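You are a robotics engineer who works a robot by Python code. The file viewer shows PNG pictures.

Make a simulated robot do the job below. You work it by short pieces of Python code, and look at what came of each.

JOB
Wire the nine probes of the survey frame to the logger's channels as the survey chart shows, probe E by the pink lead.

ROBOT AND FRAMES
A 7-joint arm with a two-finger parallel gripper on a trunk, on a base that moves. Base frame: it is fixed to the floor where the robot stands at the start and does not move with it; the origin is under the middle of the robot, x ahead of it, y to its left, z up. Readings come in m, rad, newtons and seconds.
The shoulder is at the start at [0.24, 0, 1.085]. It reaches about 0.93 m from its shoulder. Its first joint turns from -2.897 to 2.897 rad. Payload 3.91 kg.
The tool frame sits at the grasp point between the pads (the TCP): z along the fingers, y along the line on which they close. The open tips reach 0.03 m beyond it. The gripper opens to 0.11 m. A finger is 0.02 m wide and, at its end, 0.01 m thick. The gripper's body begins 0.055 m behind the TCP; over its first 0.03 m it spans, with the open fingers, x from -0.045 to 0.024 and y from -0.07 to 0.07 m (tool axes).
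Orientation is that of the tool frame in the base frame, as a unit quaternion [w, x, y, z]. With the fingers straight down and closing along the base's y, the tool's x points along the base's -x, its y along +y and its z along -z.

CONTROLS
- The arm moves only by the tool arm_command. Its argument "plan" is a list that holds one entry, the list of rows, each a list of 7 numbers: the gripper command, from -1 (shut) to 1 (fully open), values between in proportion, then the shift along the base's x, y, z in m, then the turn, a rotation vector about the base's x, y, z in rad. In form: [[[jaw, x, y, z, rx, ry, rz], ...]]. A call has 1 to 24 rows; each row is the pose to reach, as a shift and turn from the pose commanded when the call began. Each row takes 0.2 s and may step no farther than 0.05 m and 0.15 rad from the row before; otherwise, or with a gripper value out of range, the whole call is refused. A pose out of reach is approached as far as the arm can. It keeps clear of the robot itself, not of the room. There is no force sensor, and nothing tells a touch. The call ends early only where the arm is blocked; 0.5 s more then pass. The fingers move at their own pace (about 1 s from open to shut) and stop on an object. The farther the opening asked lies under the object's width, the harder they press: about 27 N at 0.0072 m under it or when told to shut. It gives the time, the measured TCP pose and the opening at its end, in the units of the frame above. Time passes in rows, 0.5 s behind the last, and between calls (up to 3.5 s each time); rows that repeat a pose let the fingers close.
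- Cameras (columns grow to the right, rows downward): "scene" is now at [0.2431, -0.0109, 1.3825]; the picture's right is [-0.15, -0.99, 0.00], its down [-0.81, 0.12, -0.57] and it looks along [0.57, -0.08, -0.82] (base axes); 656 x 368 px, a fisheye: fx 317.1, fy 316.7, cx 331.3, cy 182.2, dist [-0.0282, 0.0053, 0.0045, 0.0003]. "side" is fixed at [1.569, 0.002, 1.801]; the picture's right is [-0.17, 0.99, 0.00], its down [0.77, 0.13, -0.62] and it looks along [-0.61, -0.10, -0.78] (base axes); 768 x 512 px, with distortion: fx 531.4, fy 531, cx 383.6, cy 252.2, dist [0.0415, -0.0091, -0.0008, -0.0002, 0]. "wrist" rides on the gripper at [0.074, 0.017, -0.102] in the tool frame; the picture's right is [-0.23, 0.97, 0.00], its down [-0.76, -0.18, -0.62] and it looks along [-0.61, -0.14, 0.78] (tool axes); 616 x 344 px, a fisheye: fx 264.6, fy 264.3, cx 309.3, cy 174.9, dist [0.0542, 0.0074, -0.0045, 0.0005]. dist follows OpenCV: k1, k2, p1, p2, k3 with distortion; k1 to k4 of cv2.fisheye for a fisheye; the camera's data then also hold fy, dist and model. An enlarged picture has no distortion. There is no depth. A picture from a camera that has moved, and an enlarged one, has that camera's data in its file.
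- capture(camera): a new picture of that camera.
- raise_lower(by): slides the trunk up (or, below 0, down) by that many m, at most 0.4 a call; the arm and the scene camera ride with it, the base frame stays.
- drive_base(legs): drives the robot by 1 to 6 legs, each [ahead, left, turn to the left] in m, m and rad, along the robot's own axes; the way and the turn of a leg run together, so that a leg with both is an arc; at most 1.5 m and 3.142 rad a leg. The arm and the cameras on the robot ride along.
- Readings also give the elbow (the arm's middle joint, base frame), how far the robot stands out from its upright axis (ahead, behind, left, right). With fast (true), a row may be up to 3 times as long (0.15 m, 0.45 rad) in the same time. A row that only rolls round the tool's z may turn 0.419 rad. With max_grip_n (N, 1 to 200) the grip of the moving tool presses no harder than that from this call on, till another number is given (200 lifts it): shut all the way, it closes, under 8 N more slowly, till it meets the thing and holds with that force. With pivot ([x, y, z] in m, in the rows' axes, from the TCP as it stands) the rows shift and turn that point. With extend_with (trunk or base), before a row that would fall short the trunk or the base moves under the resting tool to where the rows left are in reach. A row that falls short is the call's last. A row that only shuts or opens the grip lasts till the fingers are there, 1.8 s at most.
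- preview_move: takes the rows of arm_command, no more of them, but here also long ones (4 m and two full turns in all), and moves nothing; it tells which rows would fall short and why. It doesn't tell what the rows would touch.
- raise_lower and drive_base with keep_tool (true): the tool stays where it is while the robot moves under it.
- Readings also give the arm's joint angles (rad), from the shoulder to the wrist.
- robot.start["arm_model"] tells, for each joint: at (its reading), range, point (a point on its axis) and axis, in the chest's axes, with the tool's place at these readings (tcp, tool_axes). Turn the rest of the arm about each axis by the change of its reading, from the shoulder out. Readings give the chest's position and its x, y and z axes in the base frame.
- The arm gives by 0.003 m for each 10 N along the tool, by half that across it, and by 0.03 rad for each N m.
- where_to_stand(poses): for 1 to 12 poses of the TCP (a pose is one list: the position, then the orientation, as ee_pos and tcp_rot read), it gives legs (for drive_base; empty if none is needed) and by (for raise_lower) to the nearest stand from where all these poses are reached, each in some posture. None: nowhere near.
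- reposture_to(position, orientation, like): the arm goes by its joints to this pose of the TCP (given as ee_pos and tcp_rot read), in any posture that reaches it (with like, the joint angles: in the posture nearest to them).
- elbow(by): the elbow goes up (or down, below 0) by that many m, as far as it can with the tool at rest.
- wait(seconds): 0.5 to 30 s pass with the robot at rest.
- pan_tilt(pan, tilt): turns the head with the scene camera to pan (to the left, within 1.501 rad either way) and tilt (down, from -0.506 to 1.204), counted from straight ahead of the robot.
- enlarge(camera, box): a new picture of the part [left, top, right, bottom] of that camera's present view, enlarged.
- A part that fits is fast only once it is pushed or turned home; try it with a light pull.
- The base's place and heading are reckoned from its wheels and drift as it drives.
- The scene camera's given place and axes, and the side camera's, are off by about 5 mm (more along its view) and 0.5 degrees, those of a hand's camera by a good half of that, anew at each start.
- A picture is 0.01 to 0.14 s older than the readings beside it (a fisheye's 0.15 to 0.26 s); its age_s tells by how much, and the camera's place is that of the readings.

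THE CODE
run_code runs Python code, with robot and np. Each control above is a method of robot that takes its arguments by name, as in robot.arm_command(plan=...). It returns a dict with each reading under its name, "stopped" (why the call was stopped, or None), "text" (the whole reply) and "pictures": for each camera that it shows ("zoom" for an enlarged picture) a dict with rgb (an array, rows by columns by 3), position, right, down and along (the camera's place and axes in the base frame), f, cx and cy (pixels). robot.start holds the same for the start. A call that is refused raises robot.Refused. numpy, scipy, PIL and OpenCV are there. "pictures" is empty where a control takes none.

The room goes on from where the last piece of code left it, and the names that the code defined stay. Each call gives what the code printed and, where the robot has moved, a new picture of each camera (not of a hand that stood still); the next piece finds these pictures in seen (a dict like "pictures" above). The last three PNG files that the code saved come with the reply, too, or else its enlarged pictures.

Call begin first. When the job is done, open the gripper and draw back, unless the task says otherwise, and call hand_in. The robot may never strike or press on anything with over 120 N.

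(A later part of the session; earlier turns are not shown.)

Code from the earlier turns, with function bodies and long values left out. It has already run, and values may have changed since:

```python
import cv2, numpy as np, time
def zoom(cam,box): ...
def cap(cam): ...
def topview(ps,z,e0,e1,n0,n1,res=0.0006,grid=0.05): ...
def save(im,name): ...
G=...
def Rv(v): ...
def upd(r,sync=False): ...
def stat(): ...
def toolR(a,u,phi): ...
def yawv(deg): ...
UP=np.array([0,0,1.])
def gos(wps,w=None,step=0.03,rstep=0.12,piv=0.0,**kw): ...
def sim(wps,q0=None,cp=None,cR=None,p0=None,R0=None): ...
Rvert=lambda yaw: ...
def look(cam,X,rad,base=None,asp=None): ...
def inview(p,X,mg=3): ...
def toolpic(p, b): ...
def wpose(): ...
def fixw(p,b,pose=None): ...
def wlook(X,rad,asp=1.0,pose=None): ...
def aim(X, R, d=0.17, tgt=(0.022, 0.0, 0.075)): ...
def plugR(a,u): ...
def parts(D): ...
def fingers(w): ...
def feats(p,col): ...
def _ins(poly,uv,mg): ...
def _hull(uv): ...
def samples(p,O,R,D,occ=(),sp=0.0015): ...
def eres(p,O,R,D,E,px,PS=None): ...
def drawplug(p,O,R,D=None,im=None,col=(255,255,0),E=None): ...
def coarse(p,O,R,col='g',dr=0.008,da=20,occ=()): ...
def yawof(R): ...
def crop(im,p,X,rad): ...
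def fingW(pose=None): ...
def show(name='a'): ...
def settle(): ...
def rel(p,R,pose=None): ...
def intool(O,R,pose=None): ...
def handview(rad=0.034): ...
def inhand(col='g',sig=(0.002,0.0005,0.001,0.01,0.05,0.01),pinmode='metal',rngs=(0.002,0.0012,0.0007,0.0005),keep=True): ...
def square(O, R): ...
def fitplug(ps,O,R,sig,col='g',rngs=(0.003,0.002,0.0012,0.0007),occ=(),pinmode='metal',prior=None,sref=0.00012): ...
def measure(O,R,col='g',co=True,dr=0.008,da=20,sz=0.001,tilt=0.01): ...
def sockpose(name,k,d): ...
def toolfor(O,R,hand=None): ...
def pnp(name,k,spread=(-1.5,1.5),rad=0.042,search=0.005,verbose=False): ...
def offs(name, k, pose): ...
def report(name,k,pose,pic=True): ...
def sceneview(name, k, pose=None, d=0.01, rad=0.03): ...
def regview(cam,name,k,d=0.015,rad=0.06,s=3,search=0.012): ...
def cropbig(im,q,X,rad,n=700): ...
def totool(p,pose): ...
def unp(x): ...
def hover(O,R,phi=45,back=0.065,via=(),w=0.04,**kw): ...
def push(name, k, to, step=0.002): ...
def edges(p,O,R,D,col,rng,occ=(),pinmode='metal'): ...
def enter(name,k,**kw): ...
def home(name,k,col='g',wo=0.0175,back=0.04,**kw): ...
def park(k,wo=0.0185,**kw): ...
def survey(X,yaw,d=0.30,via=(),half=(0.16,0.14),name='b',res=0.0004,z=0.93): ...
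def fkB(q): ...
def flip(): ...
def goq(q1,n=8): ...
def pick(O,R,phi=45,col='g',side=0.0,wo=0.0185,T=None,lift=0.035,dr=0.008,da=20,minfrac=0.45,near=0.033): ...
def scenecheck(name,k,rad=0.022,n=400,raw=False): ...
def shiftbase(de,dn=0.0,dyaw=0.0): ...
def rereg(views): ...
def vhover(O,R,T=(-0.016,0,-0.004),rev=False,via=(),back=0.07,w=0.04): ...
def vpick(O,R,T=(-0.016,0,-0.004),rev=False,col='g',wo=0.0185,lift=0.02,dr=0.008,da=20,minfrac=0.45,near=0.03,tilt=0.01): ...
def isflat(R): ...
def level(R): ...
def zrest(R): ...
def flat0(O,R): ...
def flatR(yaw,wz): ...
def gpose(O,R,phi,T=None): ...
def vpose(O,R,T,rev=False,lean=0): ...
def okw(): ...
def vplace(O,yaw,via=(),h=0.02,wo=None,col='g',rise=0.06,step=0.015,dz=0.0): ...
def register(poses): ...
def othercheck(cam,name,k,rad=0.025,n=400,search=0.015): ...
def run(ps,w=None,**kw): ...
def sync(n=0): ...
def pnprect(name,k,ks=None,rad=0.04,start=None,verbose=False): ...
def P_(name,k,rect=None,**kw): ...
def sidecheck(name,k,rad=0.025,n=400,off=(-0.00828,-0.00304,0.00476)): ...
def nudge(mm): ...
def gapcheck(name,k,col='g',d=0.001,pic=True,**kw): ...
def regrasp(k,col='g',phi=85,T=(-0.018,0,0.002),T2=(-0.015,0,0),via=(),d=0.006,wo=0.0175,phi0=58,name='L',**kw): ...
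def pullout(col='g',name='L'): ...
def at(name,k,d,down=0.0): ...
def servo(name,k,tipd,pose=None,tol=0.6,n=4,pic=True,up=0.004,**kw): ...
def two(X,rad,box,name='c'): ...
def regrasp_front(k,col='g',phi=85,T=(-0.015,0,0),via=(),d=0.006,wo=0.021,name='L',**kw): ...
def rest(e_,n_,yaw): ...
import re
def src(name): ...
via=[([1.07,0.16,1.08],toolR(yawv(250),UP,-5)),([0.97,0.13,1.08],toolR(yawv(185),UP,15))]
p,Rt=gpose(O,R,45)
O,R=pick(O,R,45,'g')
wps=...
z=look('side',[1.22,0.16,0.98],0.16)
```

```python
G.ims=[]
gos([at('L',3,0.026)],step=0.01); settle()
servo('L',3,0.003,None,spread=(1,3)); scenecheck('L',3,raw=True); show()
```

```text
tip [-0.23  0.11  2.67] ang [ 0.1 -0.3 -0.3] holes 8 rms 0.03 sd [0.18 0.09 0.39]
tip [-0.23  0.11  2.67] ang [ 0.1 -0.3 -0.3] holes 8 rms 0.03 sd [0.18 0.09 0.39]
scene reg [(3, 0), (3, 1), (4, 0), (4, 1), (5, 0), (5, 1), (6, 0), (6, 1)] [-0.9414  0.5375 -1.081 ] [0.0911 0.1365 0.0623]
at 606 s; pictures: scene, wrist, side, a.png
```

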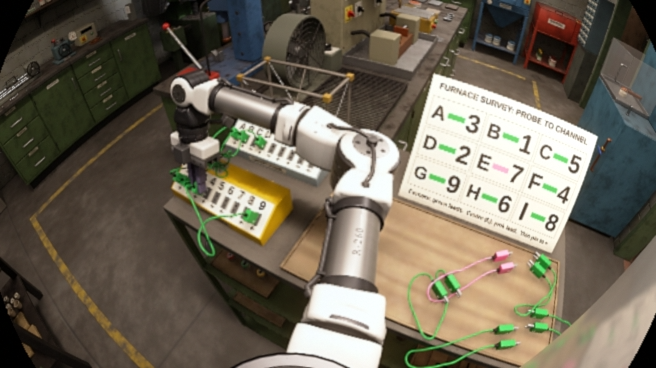

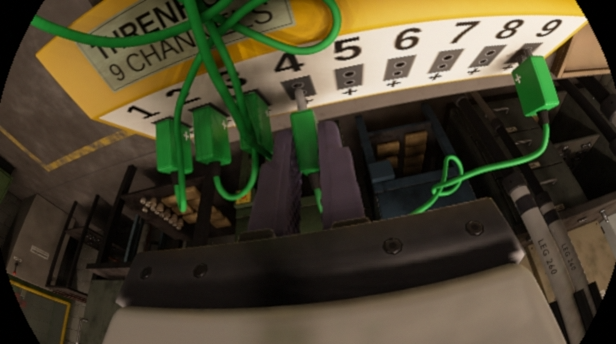

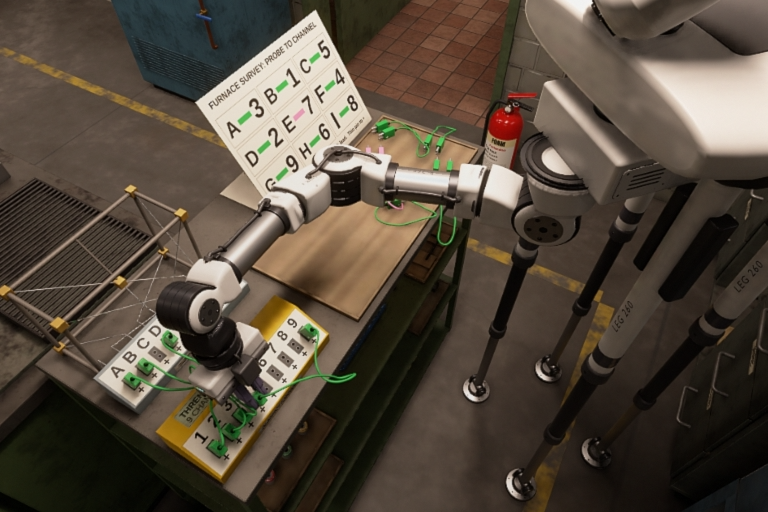

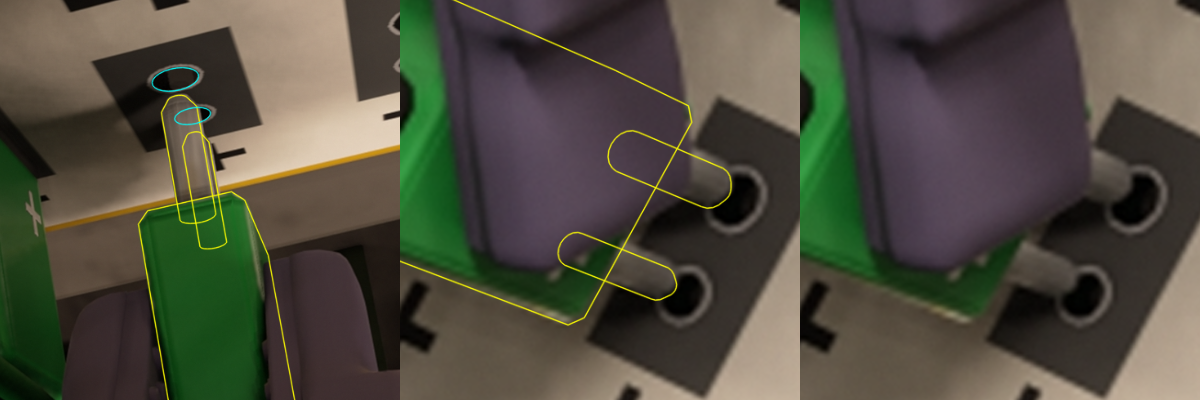

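```python
G.ims=[]
home('L',3,wo=0.0168,spread=(1,3)); show()
```

```text
cmd 5.5 tip [-0.01 -0.66 -4.2 ] ang [-0.  -0.1 -0.2] holes 8 rms 0.03 sd [0.19 0.09 0.39]
cmd 19.5 tip [  0.03  -0.9  -14.36] ang [-0.1  0.  -0.2] holes 8 rms 0.03 sd [0.2  0.09 0.37]
cmd 21.5 tip [  0.04  -0.78 -15.25] ang [-0.1 -0.1 -0.2] holes 8 rms 0.03 sd [0.21 0.09 0.37]
t 611.0 p [1.2607 0.1718 0.9923] err_mm [-0.2  4.2  3.1] rot_deg [ 0.1  -0.15  0.1 ] w 0.0117 q [ 0.65  1.53 -1.45  1.45  1.78 -1.66 -1.47] elb [0.9  0.13 1.15] chestz 1.161
pull tip [  0.01  -0.29 -14.04] ang [ 0.2 -0.3 -0.2] holes 8 rms 0.03 sd [0.21 0.09 0.38]
gave way: push again
tip [  0.04  -0.53 -15.43] ang [-0.2 -0.2 -0.1] holes 8 rms 0.03 sd [0.21 0.09 0.37]
L 3 gap -0.03 mm sd 0.11 good 48 / 69
at 617 s; pictures: scene, wrist, side, a.png
```

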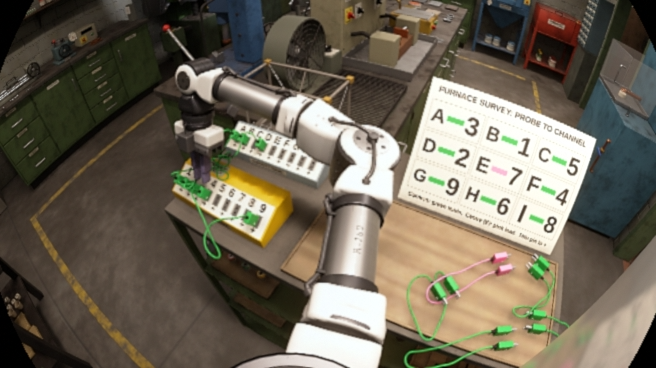

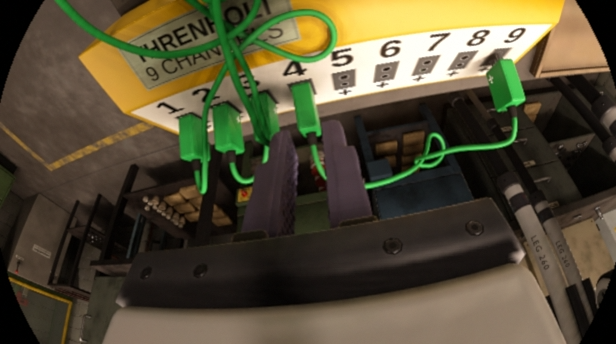

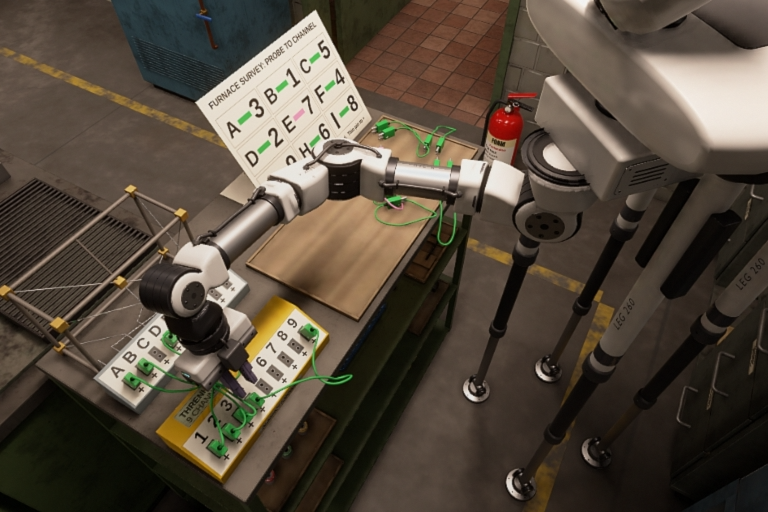

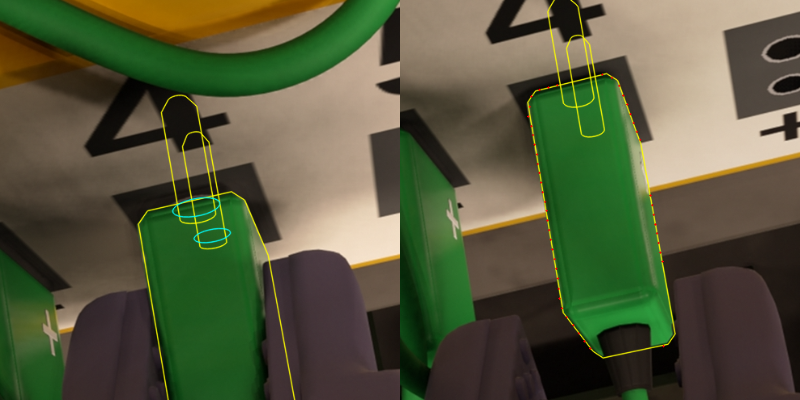

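```python
G.ims=[]
regrasp(8,via=[(G.p+[0,0.005,0.04],G.R)],spread=(-1,-3),wo=0.0185)
pullout(); show()
```

```text
L 8 gap 7.22 mm sd 0.16 good 24 / 71
near [-2.26 -0.35  0.6 ]
around [-3.51  0.57  0.97]
turned [ 1.72 -0.37  1.02]
t 627.4 p [1.1119 0.1938 1.0001] err_mm [-0.2  0.1 -1.2] rot_deg [-0.13  0.23  0.1 ] w 0.0123 q [ 0.95  1.76 -1.61  2.27  1.33 -1.66 -0.98] elb [0.8  0.12 1.24] chestz 1.169
hand [-0.495   0.     43.7981] 0.3707818316523993
t 630.0 p [1.1139 0.2094 1.0251] err_mm [ 1.6  1.7 -0.5] rot_deg [-0.2   0.18  0.27] w 0.0122 q [ 0.94  1.79 -1.55  2.28  1.4  -1.71 -0.96] elb [0.8  0.12 1.25] chestz 1.169
in hand [-0.553   0.2562 44.2064] phi 85.0 d [ 0.4  -0.2  -0.12  0.07 -0.12 -0.21] sd [0.31 0.09 0.19 0.27 0.42 0.23] good 14 / 26 w 0.0122
at 630 s; pictures: scene, wrist, side, a.png
```

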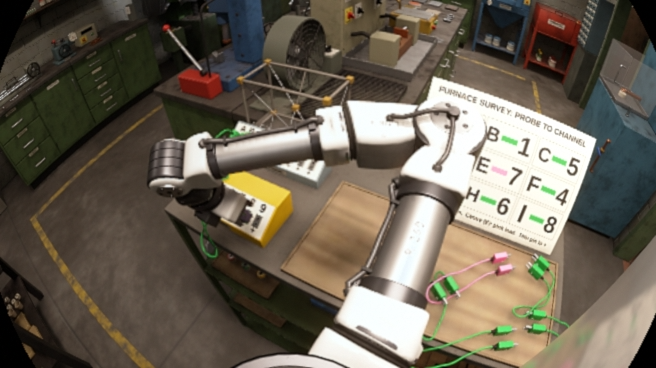

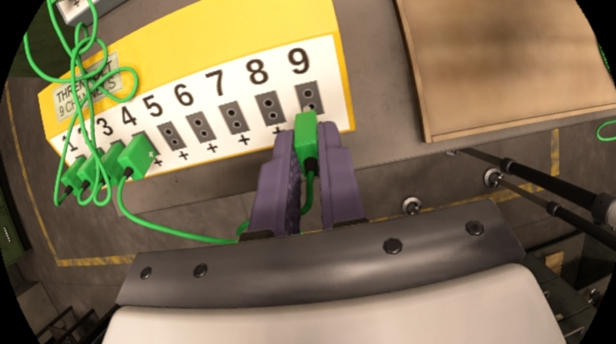

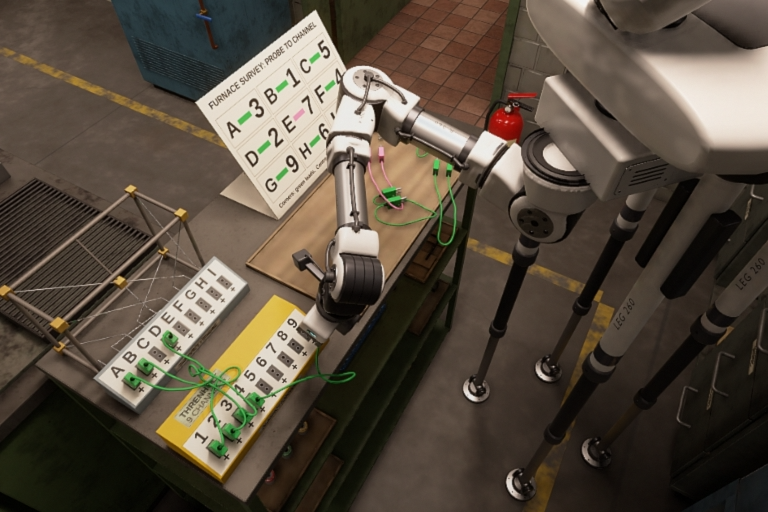

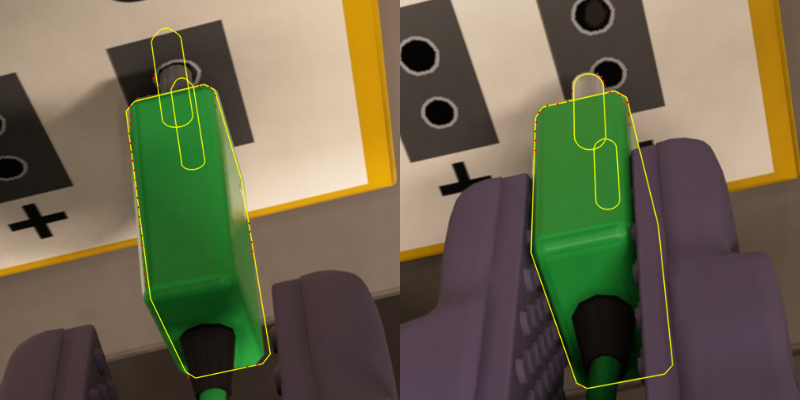

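```python
G.ims=[]
pF,RF=at('F',5,0.030)
print(pF)
wps=[(np.array([1.15,0.21,1.09]),G.R),(np.array([1.19,0.12,1.12]),G.R),(np.array([1.185,0.05,1.08]),RF),at('F',5,0.05),(pF,RF)]
print(sim(wps))
gos(wps); settle(); stat()
report('F',5,P_('F',5,spread=(0,2)))
z=look('side',[1.22,0.09,0.98],0.18); save(z['rgb'],'c'); show()
```

```text
[1.1842 0.0003 1.0197]
[1.15 0.21 1.09] q [ 0.85  1.86 -1.42  2.14  1.53 -1.77 -1.02] err 0.0 elb [0.83 0.13 1.28] wr [1.15 0.3  1.28]
[1.19 0.12 1.12] q [ 0.83  1.87 -1.44  1.84  1.47 -1.74 -1.3 ] err 0.0 elb [0.84 0.13 1.28] wr [1.19 0.21 1.31]
[1.185 0.05  1.08 ] q [ 0.87  1.8  -1.52  1.73  1.37 -1.63 -1.46] err 0.0 elb [0.82 0.12 1.25] wr [1.18 0.14 1.27]
[1.184 0.01  1.037] q [ 0.88  1.74 -1.59  1.65  1.3  -1.55 -1.52] err 0.0 elb [0.82 0.12 1.23] wr [1.18 0.1  1.22]
[1.184 0.    1.02 ] q [ 0.87  1.71 -1.62  1.63  1.27 -1.53 -1.54] err 0.0 elb [0.82 0.12 1.22] wr [1.18 0.09 1.21]
[ 0.8735  1.7141 -1.6157  1.6265  1.273  -1.5257 -1.5359]
t 633.6 p [1.1853 0.0023 1.0185] err_mm [ 1.1  2.  -1.2] rot_deg [-0.22 -0.17 -0.18] w 0.0122 q [ 0.87  1.71 -1.62  1.64  1.27 -1.53 -1.52] elb [0.82 0.12 1.22] chestz 1.168
tip [ 0.53 -1.53 14.08] ang [ 0.1 -0.  -0.4] holes 9 rms 0.02 sd [0.15 0.13 0.19]
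at 634 s; pictures: scene, wrist, side, c.png, a.png
```

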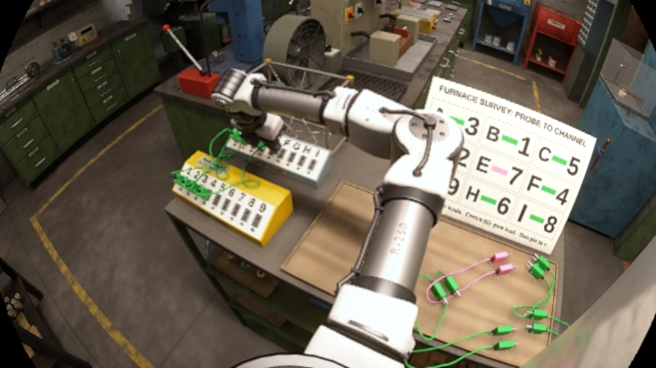

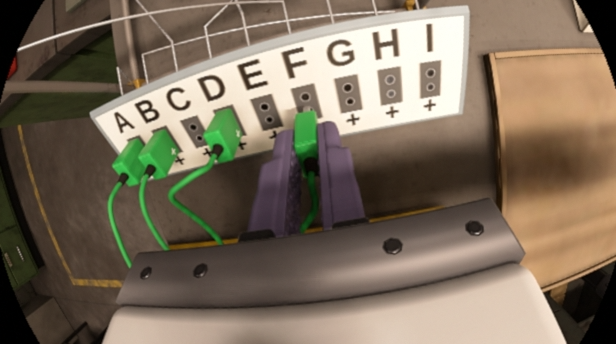

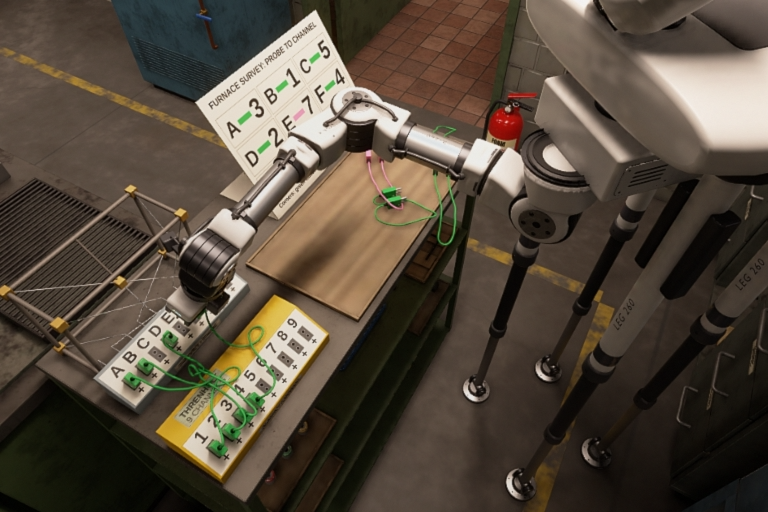

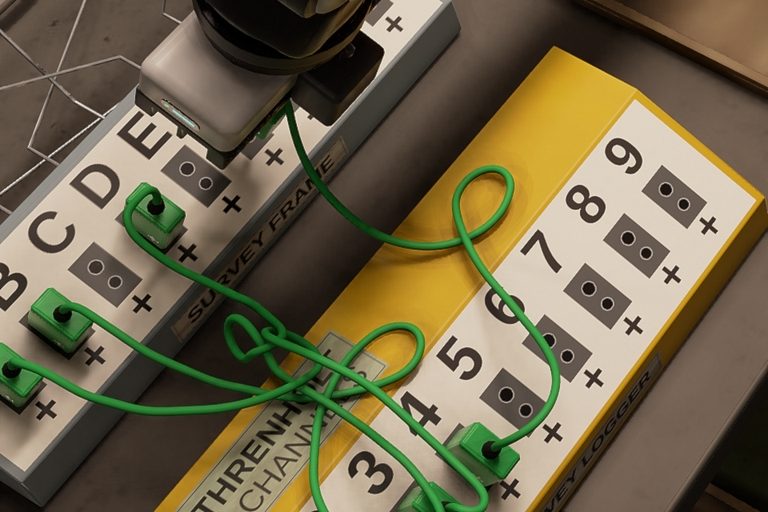

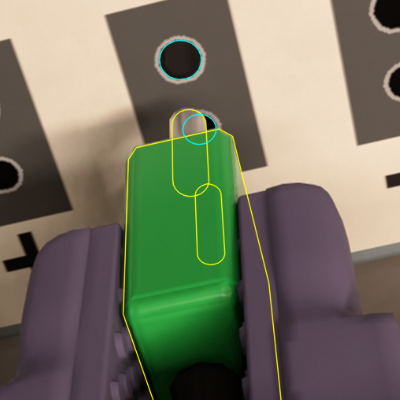

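```python
G.ims=[]
servo('F',5,0.003,None,spread=(0,2)); scenecheck('F',5,raw=True); show()
```

```text
tip [-0.26 -0.12  3.13] ang [ 0.1 -0.  -0.4] holes 8 rms 0.01 sd [0.14 0.12 0.19]
tip [-0.26 -0.12  3.13] ang [ 0.1 -0.  -0.4] holes 8 rms 0.01 sd [0.14 0.12 0.19]
scene reg [(4, 1), (5, 0), (5, 1), (6, 0), (6, 1), (7, 0), (7, 1), (8, 0), (8, 1)] [-1.299   1.0104 -1.8553] [0.0982 0.1871 0.0349]
at 635 s; pictures: scene, wrist, side, a.png
```

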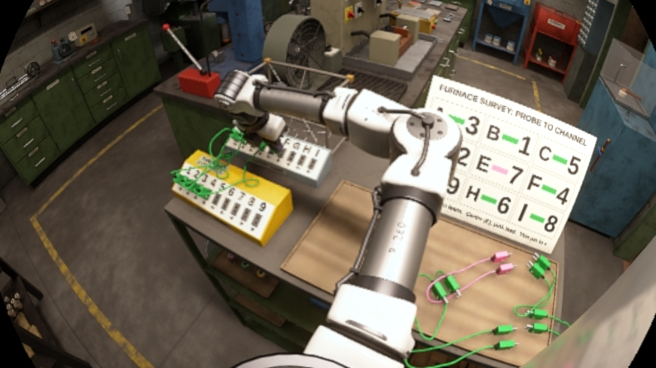

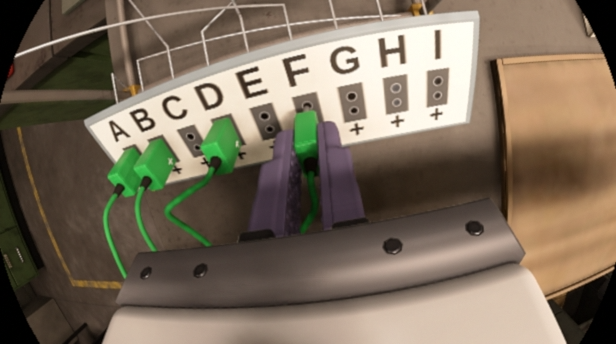

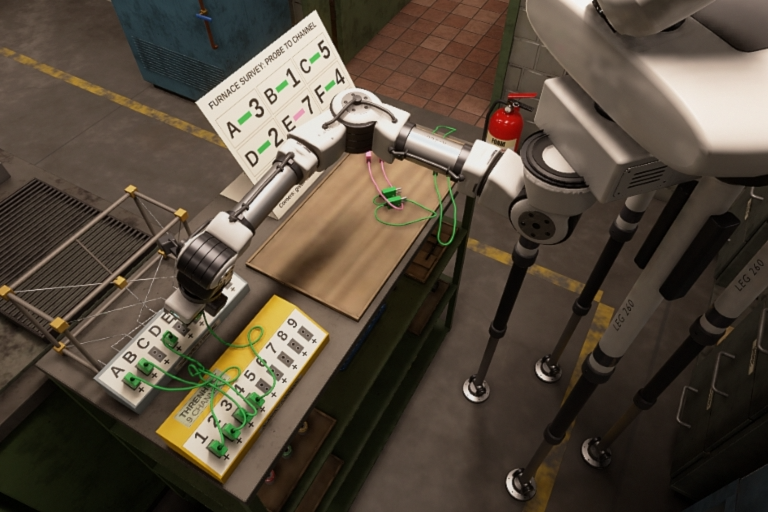

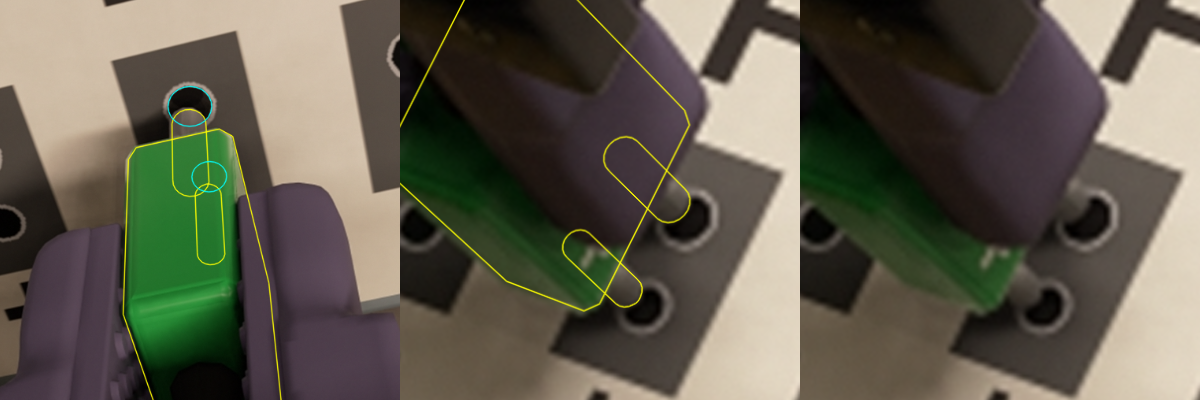

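```python
G.ims=[]
home('F',5,wo=0.018,spread=(0,2)); show()
```

```text
cmd 5.5 tip [ 0.22  0.09 -4.51] ang [ 0.1 -0.1 -0.4] holes 8 rms 0.02 sd [0.12 0.1  0.18]
cmd 19.5 tip [  0.22   0.09 -14.91] ang [ 0.  -0.1 -0.3] holes 8 rms 0.02 sd [0.11 0.08 0.17]
cmd 21.5 tip [  0.22   0.06 -15.06] ang [ 0.  -0.1 -0.3] holes 8 rms 0.02 sd [0.11 0.08 0.17]
t 640.1 p [ 1.1842 -0.0137  0.9949] err_mm [-0.4  4.9  5.5] rot_deg [-0.02  0.12 -0.15] w 0.0122 q [ 0.86  1.69 -1.66  1.58  1.25 -1.48 -1.56] elb [0.82 0.12 1.21] chestz 1.167
pull tip [  0.24   0.15 -14.91] ang [ 0.  -0.2 -0.3] holes 8 rms 0.02 sd [0.11 0.08 0.17]
F 5 gap -0.49 mm sd 0.30 good 44 / 65
at 644 s; pictures: scene, wrist, side, a.png
```

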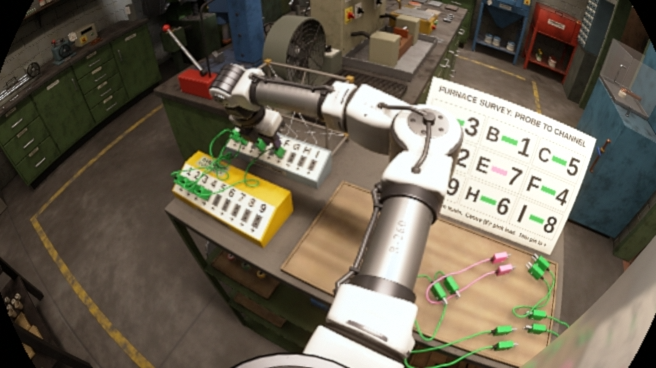

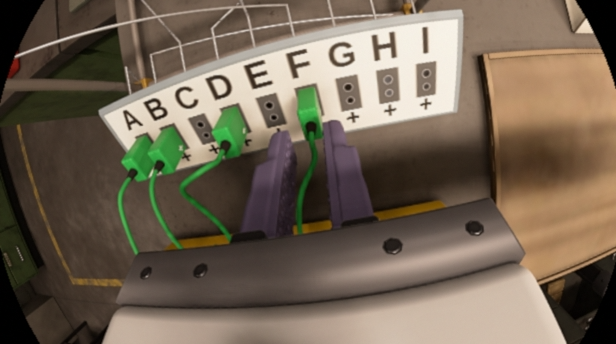

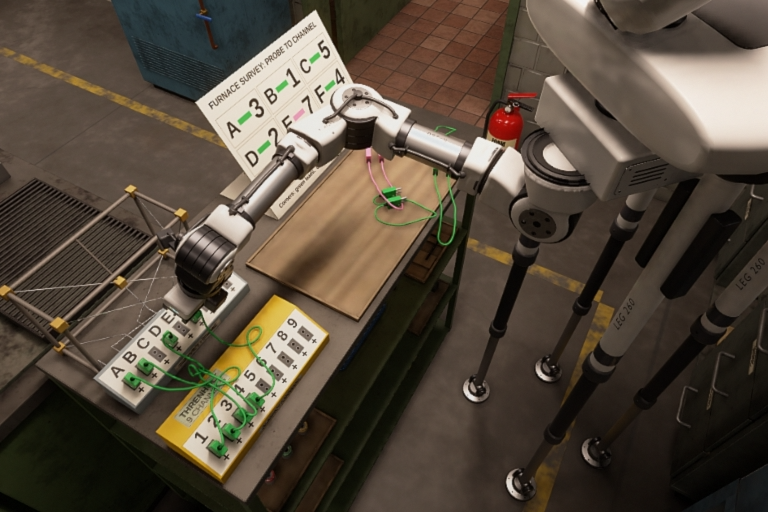

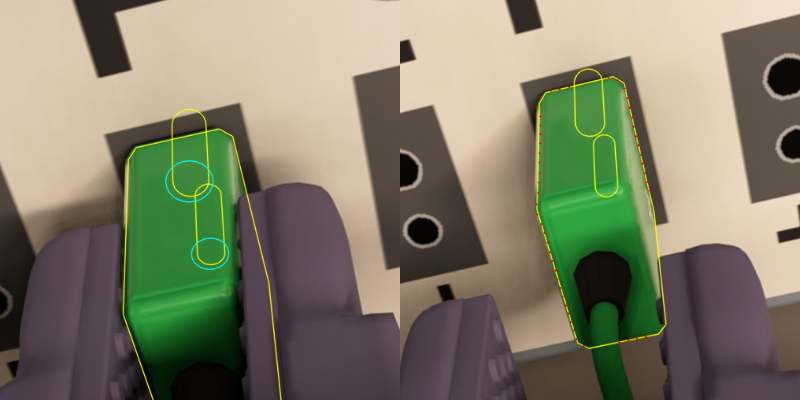

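```python
G.ims=[]
gos([(G.p+[0,0.03,0.07],G.R),(np.array([1.08,0.10,1.16]),toolR(yawv(270),UP,-5))]); settle(); stat()
z=look('side',[0.73,0.12,0.93],0.10); save(z['rgb'],'a')
z=look('scene',[0.71,0.10,0.93],0.12); save(z['rgb'],'b')
z=look('scene',[0.56,0.10,0.93],0.19); save(z['rgb'],'c')
```

```text
t 647.1 p [1.0798 0.1016 1.1579] err_mm [-0.2  1.6 -2.1] rot_deg [ 0.03 -0.02  0.02] w 0.0181 q [ 1.12  1.83 -1.28  1.74  1.97 -1.8  -1.6 ] elb [0.74 0.13 1.27] chestz 1.17
at 647 s; pictures: scene, wrist, side, a.png, b.png, c.png
```

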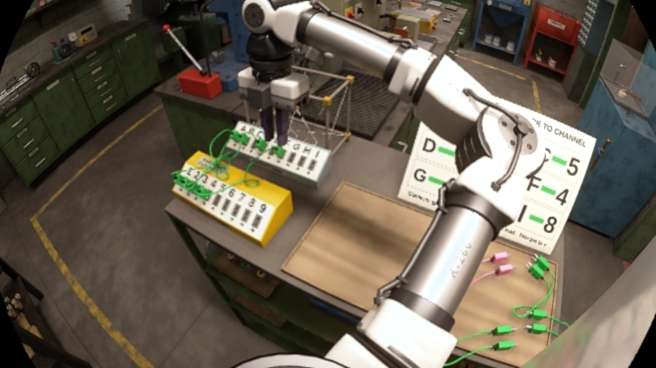

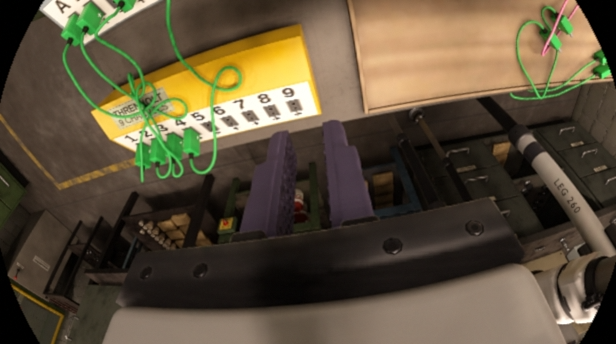

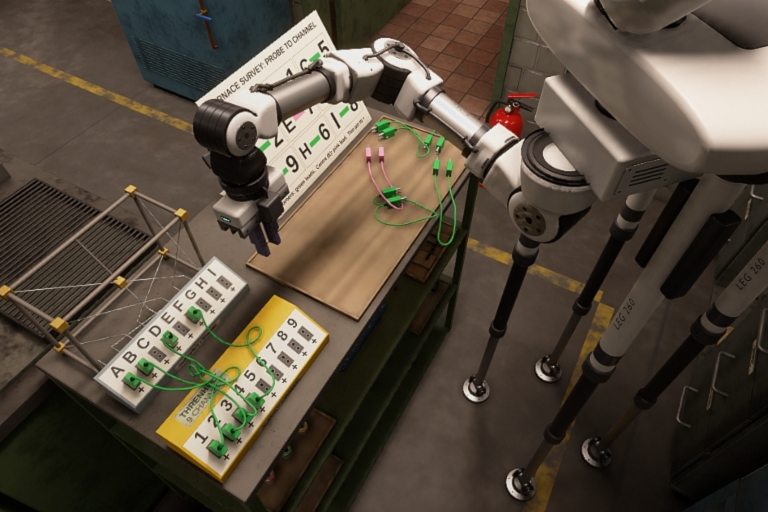

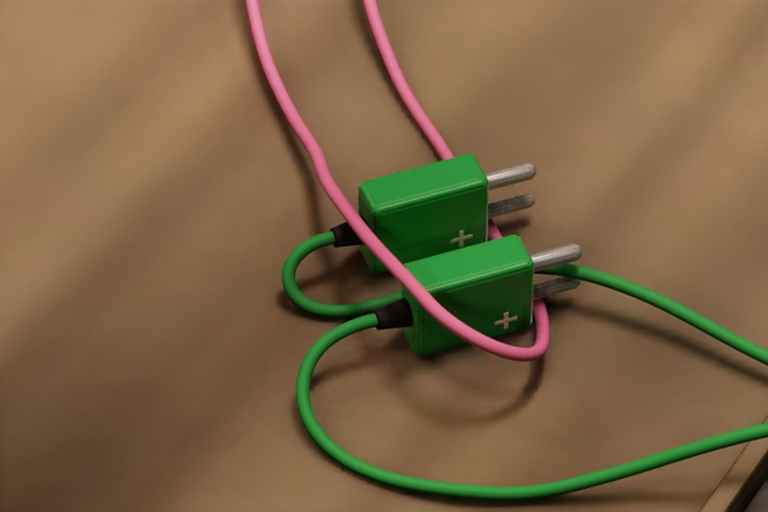

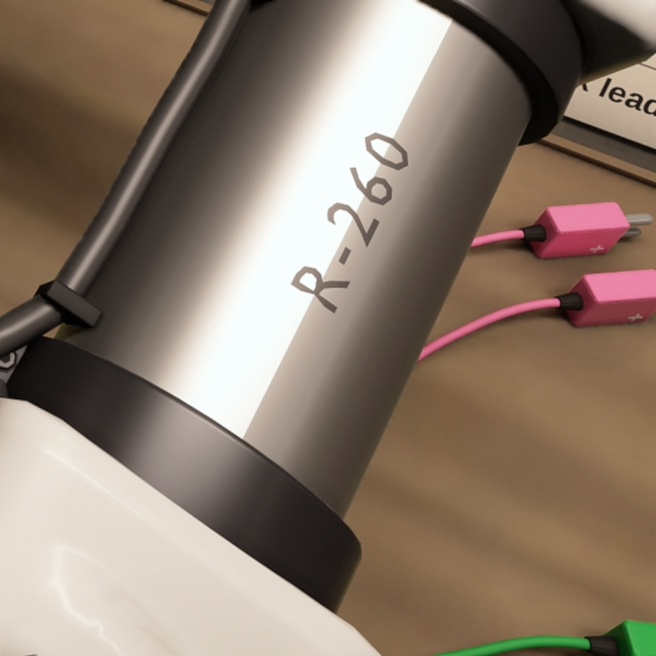

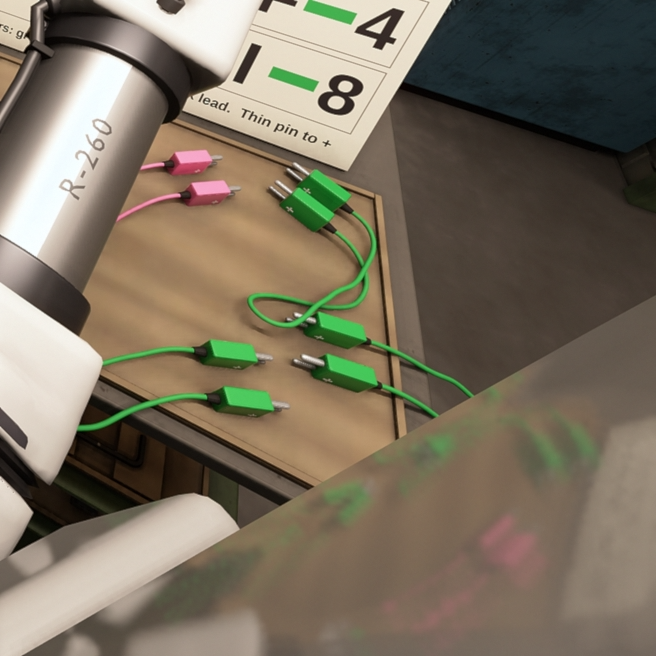

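```python
X=np.array([0.70,0.12,0.93])
for yaw in (139,180,220,270):
    R=Rvert(yaw); R=Rv(R[:,1]*np.radians(8))@R; p=aim(X,R,0.26,tgt=(0.03,0.0,0.075))
    print(yaw); sim([([0.9,0.14,1.12],Rvert(230)),(p,R)])
src('sim'); src('shiftbase'); src('register'); src('prev')
```

```text
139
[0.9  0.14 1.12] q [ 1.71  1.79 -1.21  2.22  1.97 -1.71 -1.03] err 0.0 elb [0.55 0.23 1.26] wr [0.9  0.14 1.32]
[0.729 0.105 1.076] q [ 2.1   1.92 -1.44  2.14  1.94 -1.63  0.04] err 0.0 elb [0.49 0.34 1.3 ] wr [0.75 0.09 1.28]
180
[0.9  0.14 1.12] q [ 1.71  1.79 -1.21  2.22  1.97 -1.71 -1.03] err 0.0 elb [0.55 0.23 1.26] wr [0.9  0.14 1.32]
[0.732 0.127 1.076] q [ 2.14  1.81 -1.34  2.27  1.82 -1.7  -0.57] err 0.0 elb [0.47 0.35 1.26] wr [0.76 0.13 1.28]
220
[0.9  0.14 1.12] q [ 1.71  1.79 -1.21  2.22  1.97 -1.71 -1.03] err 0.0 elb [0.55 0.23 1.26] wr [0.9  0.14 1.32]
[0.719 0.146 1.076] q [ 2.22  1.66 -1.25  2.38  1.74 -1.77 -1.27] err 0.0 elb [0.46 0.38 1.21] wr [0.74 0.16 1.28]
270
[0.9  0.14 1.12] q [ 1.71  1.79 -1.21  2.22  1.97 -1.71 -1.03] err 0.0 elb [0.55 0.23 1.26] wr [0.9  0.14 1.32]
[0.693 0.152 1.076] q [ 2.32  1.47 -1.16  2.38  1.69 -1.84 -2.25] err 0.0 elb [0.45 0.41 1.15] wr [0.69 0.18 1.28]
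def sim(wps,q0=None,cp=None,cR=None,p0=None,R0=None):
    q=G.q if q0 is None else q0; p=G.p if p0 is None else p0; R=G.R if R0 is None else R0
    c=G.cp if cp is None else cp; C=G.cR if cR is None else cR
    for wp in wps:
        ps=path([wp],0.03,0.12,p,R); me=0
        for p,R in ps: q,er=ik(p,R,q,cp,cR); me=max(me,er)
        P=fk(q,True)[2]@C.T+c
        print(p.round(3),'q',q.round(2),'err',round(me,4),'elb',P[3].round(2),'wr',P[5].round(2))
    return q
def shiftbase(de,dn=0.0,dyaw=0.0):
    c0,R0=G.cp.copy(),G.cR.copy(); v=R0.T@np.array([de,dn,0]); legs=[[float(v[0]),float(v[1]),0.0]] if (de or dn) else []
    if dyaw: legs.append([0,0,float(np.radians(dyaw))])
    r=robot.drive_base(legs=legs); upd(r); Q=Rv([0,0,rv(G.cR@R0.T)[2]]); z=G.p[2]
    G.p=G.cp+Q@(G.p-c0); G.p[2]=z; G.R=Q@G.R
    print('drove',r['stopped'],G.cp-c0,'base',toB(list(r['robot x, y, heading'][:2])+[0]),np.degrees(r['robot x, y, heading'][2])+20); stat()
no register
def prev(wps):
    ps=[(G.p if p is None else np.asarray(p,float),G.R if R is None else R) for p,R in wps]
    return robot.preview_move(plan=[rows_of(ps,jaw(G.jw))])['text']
at 647 s; pictures: none, as the robot has not moved
```

```python
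import inspect
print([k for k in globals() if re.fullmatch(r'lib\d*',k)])
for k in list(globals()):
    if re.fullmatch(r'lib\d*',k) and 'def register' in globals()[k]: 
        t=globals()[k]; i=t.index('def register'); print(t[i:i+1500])
survey((0.69,0.12),160,d=0.26,via=[([0.92,0.14,1.14],Rvert(225))],half=(0.15,0.15)); stat()
p=wlook([0.705,0.115,0.925],0.06); save(p['rgb'],'a')
```

```text
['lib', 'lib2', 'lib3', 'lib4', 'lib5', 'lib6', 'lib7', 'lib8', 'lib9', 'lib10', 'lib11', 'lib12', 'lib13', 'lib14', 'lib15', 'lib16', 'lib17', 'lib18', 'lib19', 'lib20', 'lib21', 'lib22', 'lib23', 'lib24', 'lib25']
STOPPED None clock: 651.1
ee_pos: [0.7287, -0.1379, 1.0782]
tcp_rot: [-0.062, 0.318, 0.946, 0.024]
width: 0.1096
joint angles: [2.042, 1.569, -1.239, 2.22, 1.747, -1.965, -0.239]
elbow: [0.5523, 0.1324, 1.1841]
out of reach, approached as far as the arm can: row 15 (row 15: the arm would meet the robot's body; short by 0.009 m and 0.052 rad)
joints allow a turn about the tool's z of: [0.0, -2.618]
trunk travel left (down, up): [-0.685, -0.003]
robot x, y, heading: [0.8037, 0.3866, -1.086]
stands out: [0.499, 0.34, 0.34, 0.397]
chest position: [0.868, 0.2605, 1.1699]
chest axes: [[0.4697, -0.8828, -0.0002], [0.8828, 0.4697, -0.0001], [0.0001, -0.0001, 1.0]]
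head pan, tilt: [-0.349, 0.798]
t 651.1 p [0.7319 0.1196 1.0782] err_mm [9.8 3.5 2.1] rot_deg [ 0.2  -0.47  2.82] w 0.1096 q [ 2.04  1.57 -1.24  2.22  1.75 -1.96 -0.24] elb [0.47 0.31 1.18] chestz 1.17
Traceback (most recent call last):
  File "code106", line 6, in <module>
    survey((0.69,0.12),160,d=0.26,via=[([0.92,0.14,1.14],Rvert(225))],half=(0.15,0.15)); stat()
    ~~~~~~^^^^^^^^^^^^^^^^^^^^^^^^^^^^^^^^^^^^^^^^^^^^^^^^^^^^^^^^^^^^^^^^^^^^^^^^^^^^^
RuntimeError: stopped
at 651 s; pictures: scene, wrist, side
```

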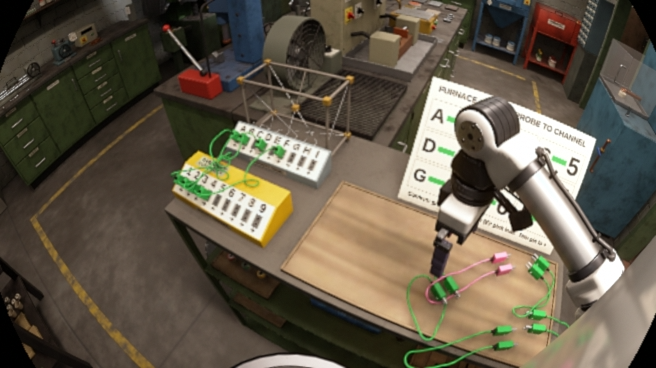

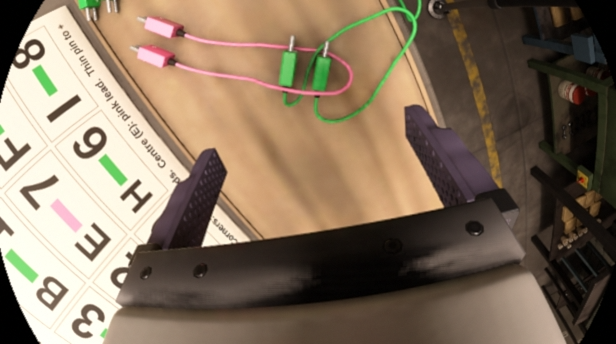

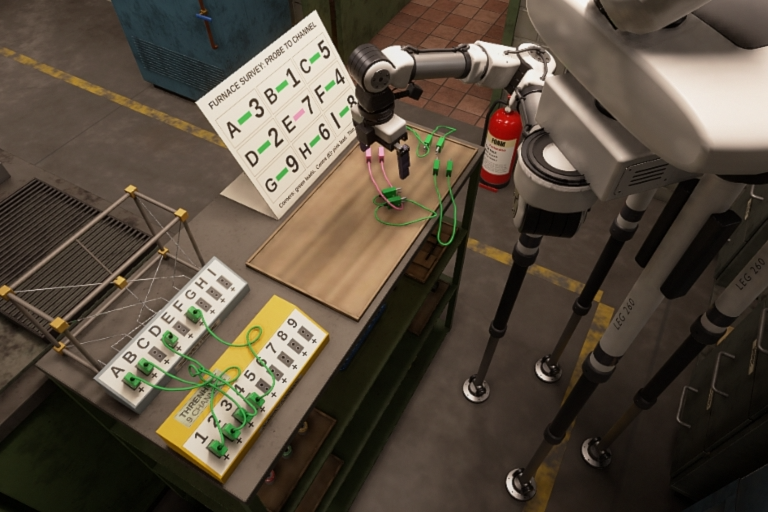

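```python
sync(); settle()
def topw(X,half=(0.15,0.15),name='b',res=0.0004,z=0.93):
    X=np.array([X[0],X[1],z]); b=cap('wrist'); ps=[fixw(b,b)]
    for de in(-0.5,0.5):
        for dn in(-0.5,0.5):
            Y=X+[de*half[0],dn*half[1],0]
            if inview(ps[0],Y,5)[0]: ps.append(wlook(Y,0.1))
    G.sv=ps; save(topview(ps,z,X[0]-half[0],X[0]+half[0],X[1]-half[1],X[1]+half[1],res,0.02),name)
topw((0.68,0.12))
p=wlook([0.705,0.115,0.925],0.055); save(p['rgb'],'a')
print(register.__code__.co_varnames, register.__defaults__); src('rereg')
```

```text
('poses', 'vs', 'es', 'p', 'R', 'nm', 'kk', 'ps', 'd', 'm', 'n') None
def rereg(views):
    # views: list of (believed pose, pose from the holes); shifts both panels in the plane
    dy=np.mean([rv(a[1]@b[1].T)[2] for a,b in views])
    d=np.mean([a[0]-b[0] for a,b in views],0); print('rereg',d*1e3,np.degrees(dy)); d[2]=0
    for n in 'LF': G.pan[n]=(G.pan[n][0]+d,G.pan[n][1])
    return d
at 652 s; pictures: scene, wrist, side, b.png, a.png
```

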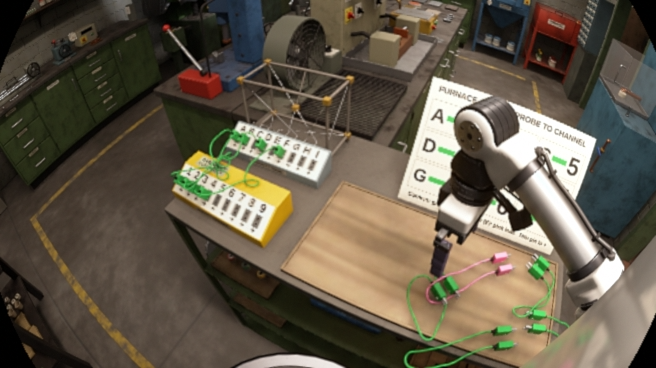

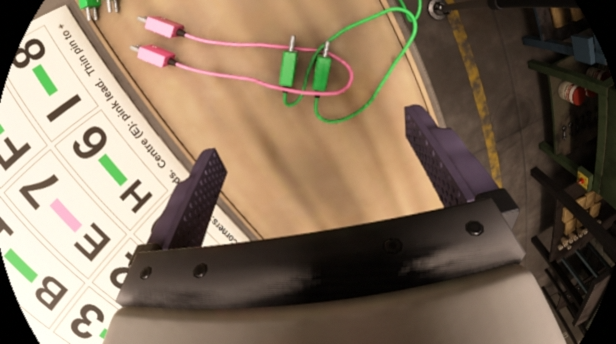

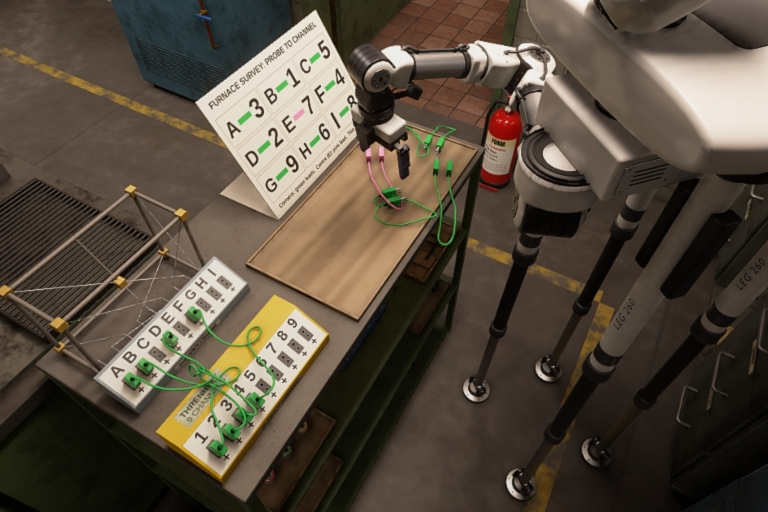

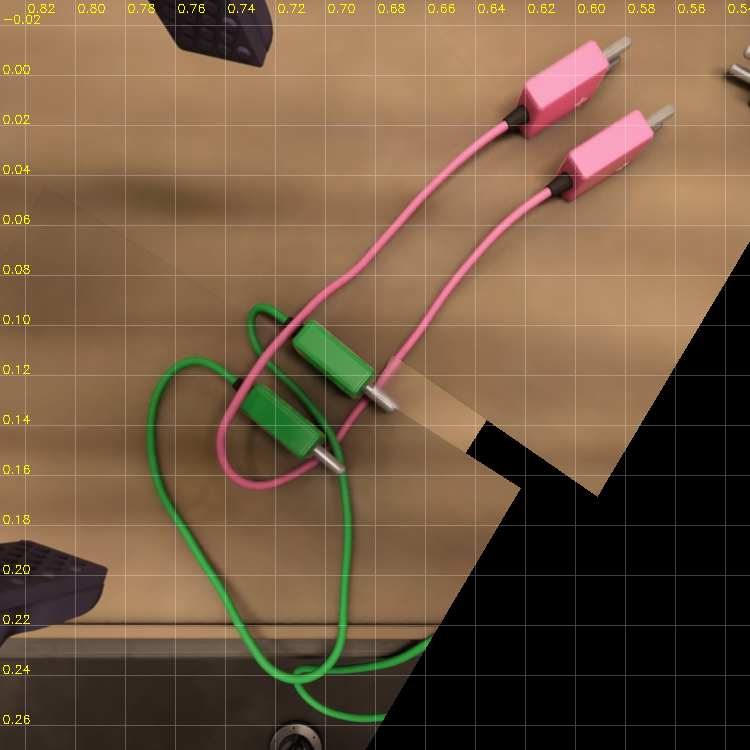

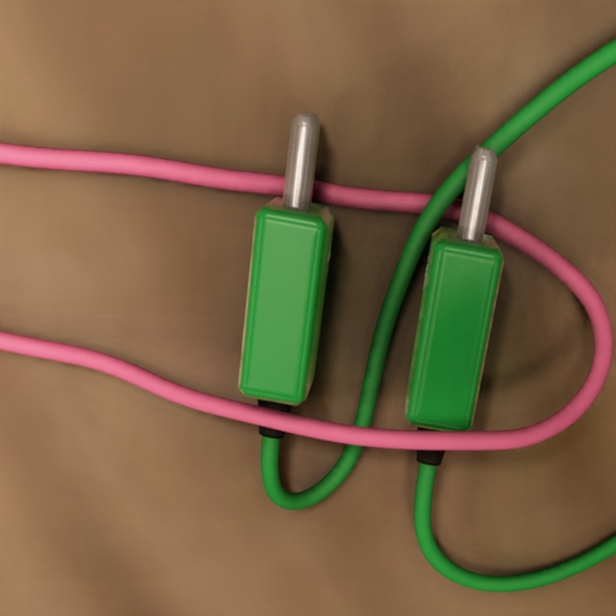

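```python
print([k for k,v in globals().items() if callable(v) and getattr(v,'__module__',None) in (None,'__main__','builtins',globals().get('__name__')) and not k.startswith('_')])
a=cap('side'); 
z=zoom('side',[560,180,768,512]); save(z['rgb'],'a')
save(topview([a],0.0,0.0,1.6,0.2,1.6,0.002,0.1),'b')
```

```text
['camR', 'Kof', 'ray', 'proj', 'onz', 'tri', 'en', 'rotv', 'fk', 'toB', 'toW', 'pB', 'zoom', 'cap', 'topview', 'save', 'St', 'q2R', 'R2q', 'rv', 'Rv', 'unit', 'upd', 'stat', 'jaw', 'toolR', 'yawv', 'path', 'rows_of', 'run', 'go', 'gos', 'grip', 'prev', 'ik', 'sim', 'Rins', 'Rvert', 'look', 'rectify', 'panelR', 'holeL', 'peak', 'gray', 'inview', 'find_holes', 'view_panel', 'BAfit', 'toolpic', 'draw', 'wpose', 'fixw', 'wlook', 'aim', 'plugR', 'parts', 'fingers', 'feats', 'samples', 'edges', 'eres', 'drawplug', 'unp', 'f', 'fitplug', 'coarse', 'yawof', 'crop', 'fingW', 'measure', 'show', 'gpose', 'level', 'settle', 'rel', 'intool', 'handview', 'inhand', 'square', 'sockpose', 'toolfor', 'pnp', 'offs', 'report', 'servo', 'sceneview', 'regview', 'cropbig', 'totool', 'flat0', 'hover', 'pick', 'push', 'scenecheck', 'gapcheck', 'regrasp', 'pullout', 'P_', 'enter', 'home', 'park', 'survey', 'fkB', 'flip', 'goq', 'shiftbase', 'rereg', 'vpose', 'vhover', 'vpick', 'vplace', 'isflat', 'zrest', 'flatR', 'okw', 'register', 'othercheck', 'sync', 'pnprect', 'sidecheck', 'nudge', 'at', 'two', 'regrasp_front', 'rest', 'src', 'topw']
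at 652 s; pictures: a.png, b.png
```

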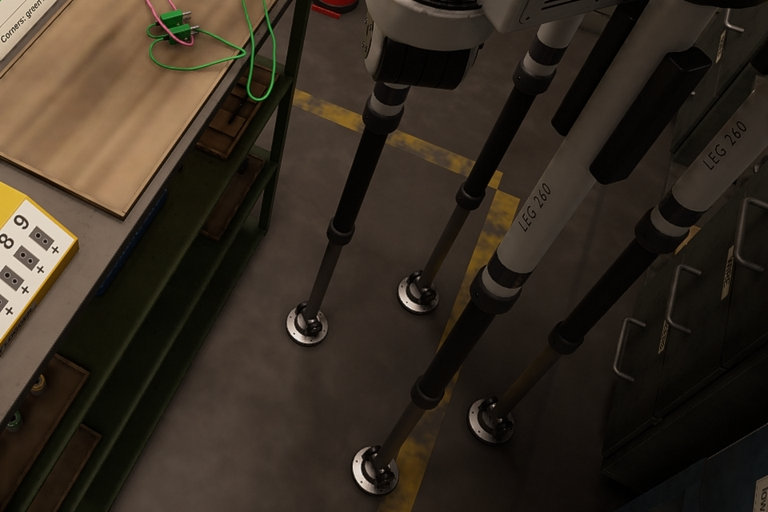

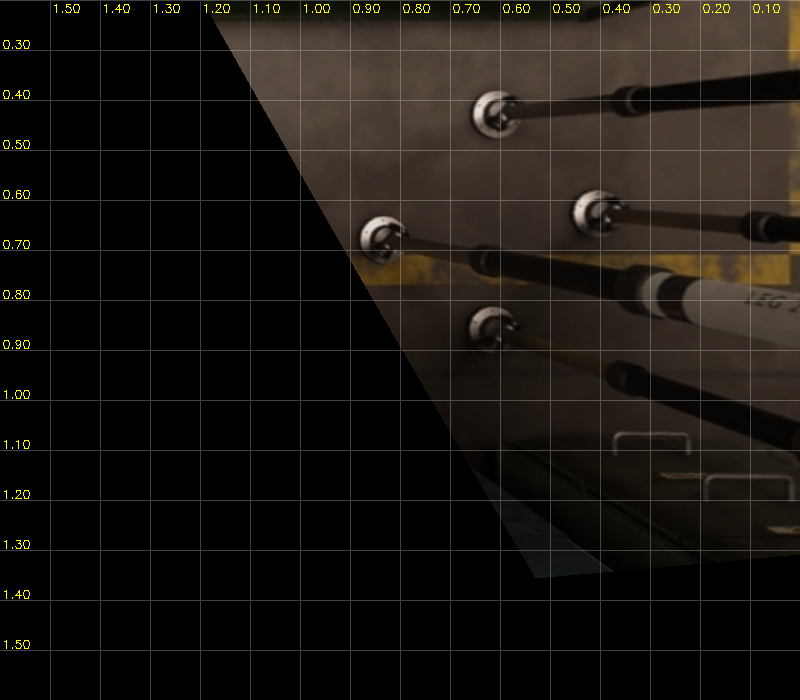

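```python
gos([([0.85,0.13,1.13],Rvert(190)),([0.98,0.16,1.16],Rvert(220))],w=0.04); settle(); stat()
r=robot.pan_tilt(pan=1.35,tilt=0.9); upd(r)
b=cap('scene'); save(b['rgb'],'a')
save(topview([b],0.0,0.5,2.1,0.1,1.5,0.002,0.1),'b'); print(b['position'])
```

```text
t 654.6 p [0.9798 0.1563 1.1628] err_mm [-0.2 -3.7  2.8] rot_deg [-0.07  0.35 -0.08] w 0.0403 q [ 1.47  1.89 -1.17  2.11  2.06 -1.73 -0.68] elb [0.63 0.19 1.3 ] chestz 1.17
[0.8116 0.5661 1.4719]
at 657 s; pictures: scene, wrist, side, a.png, b.png
```

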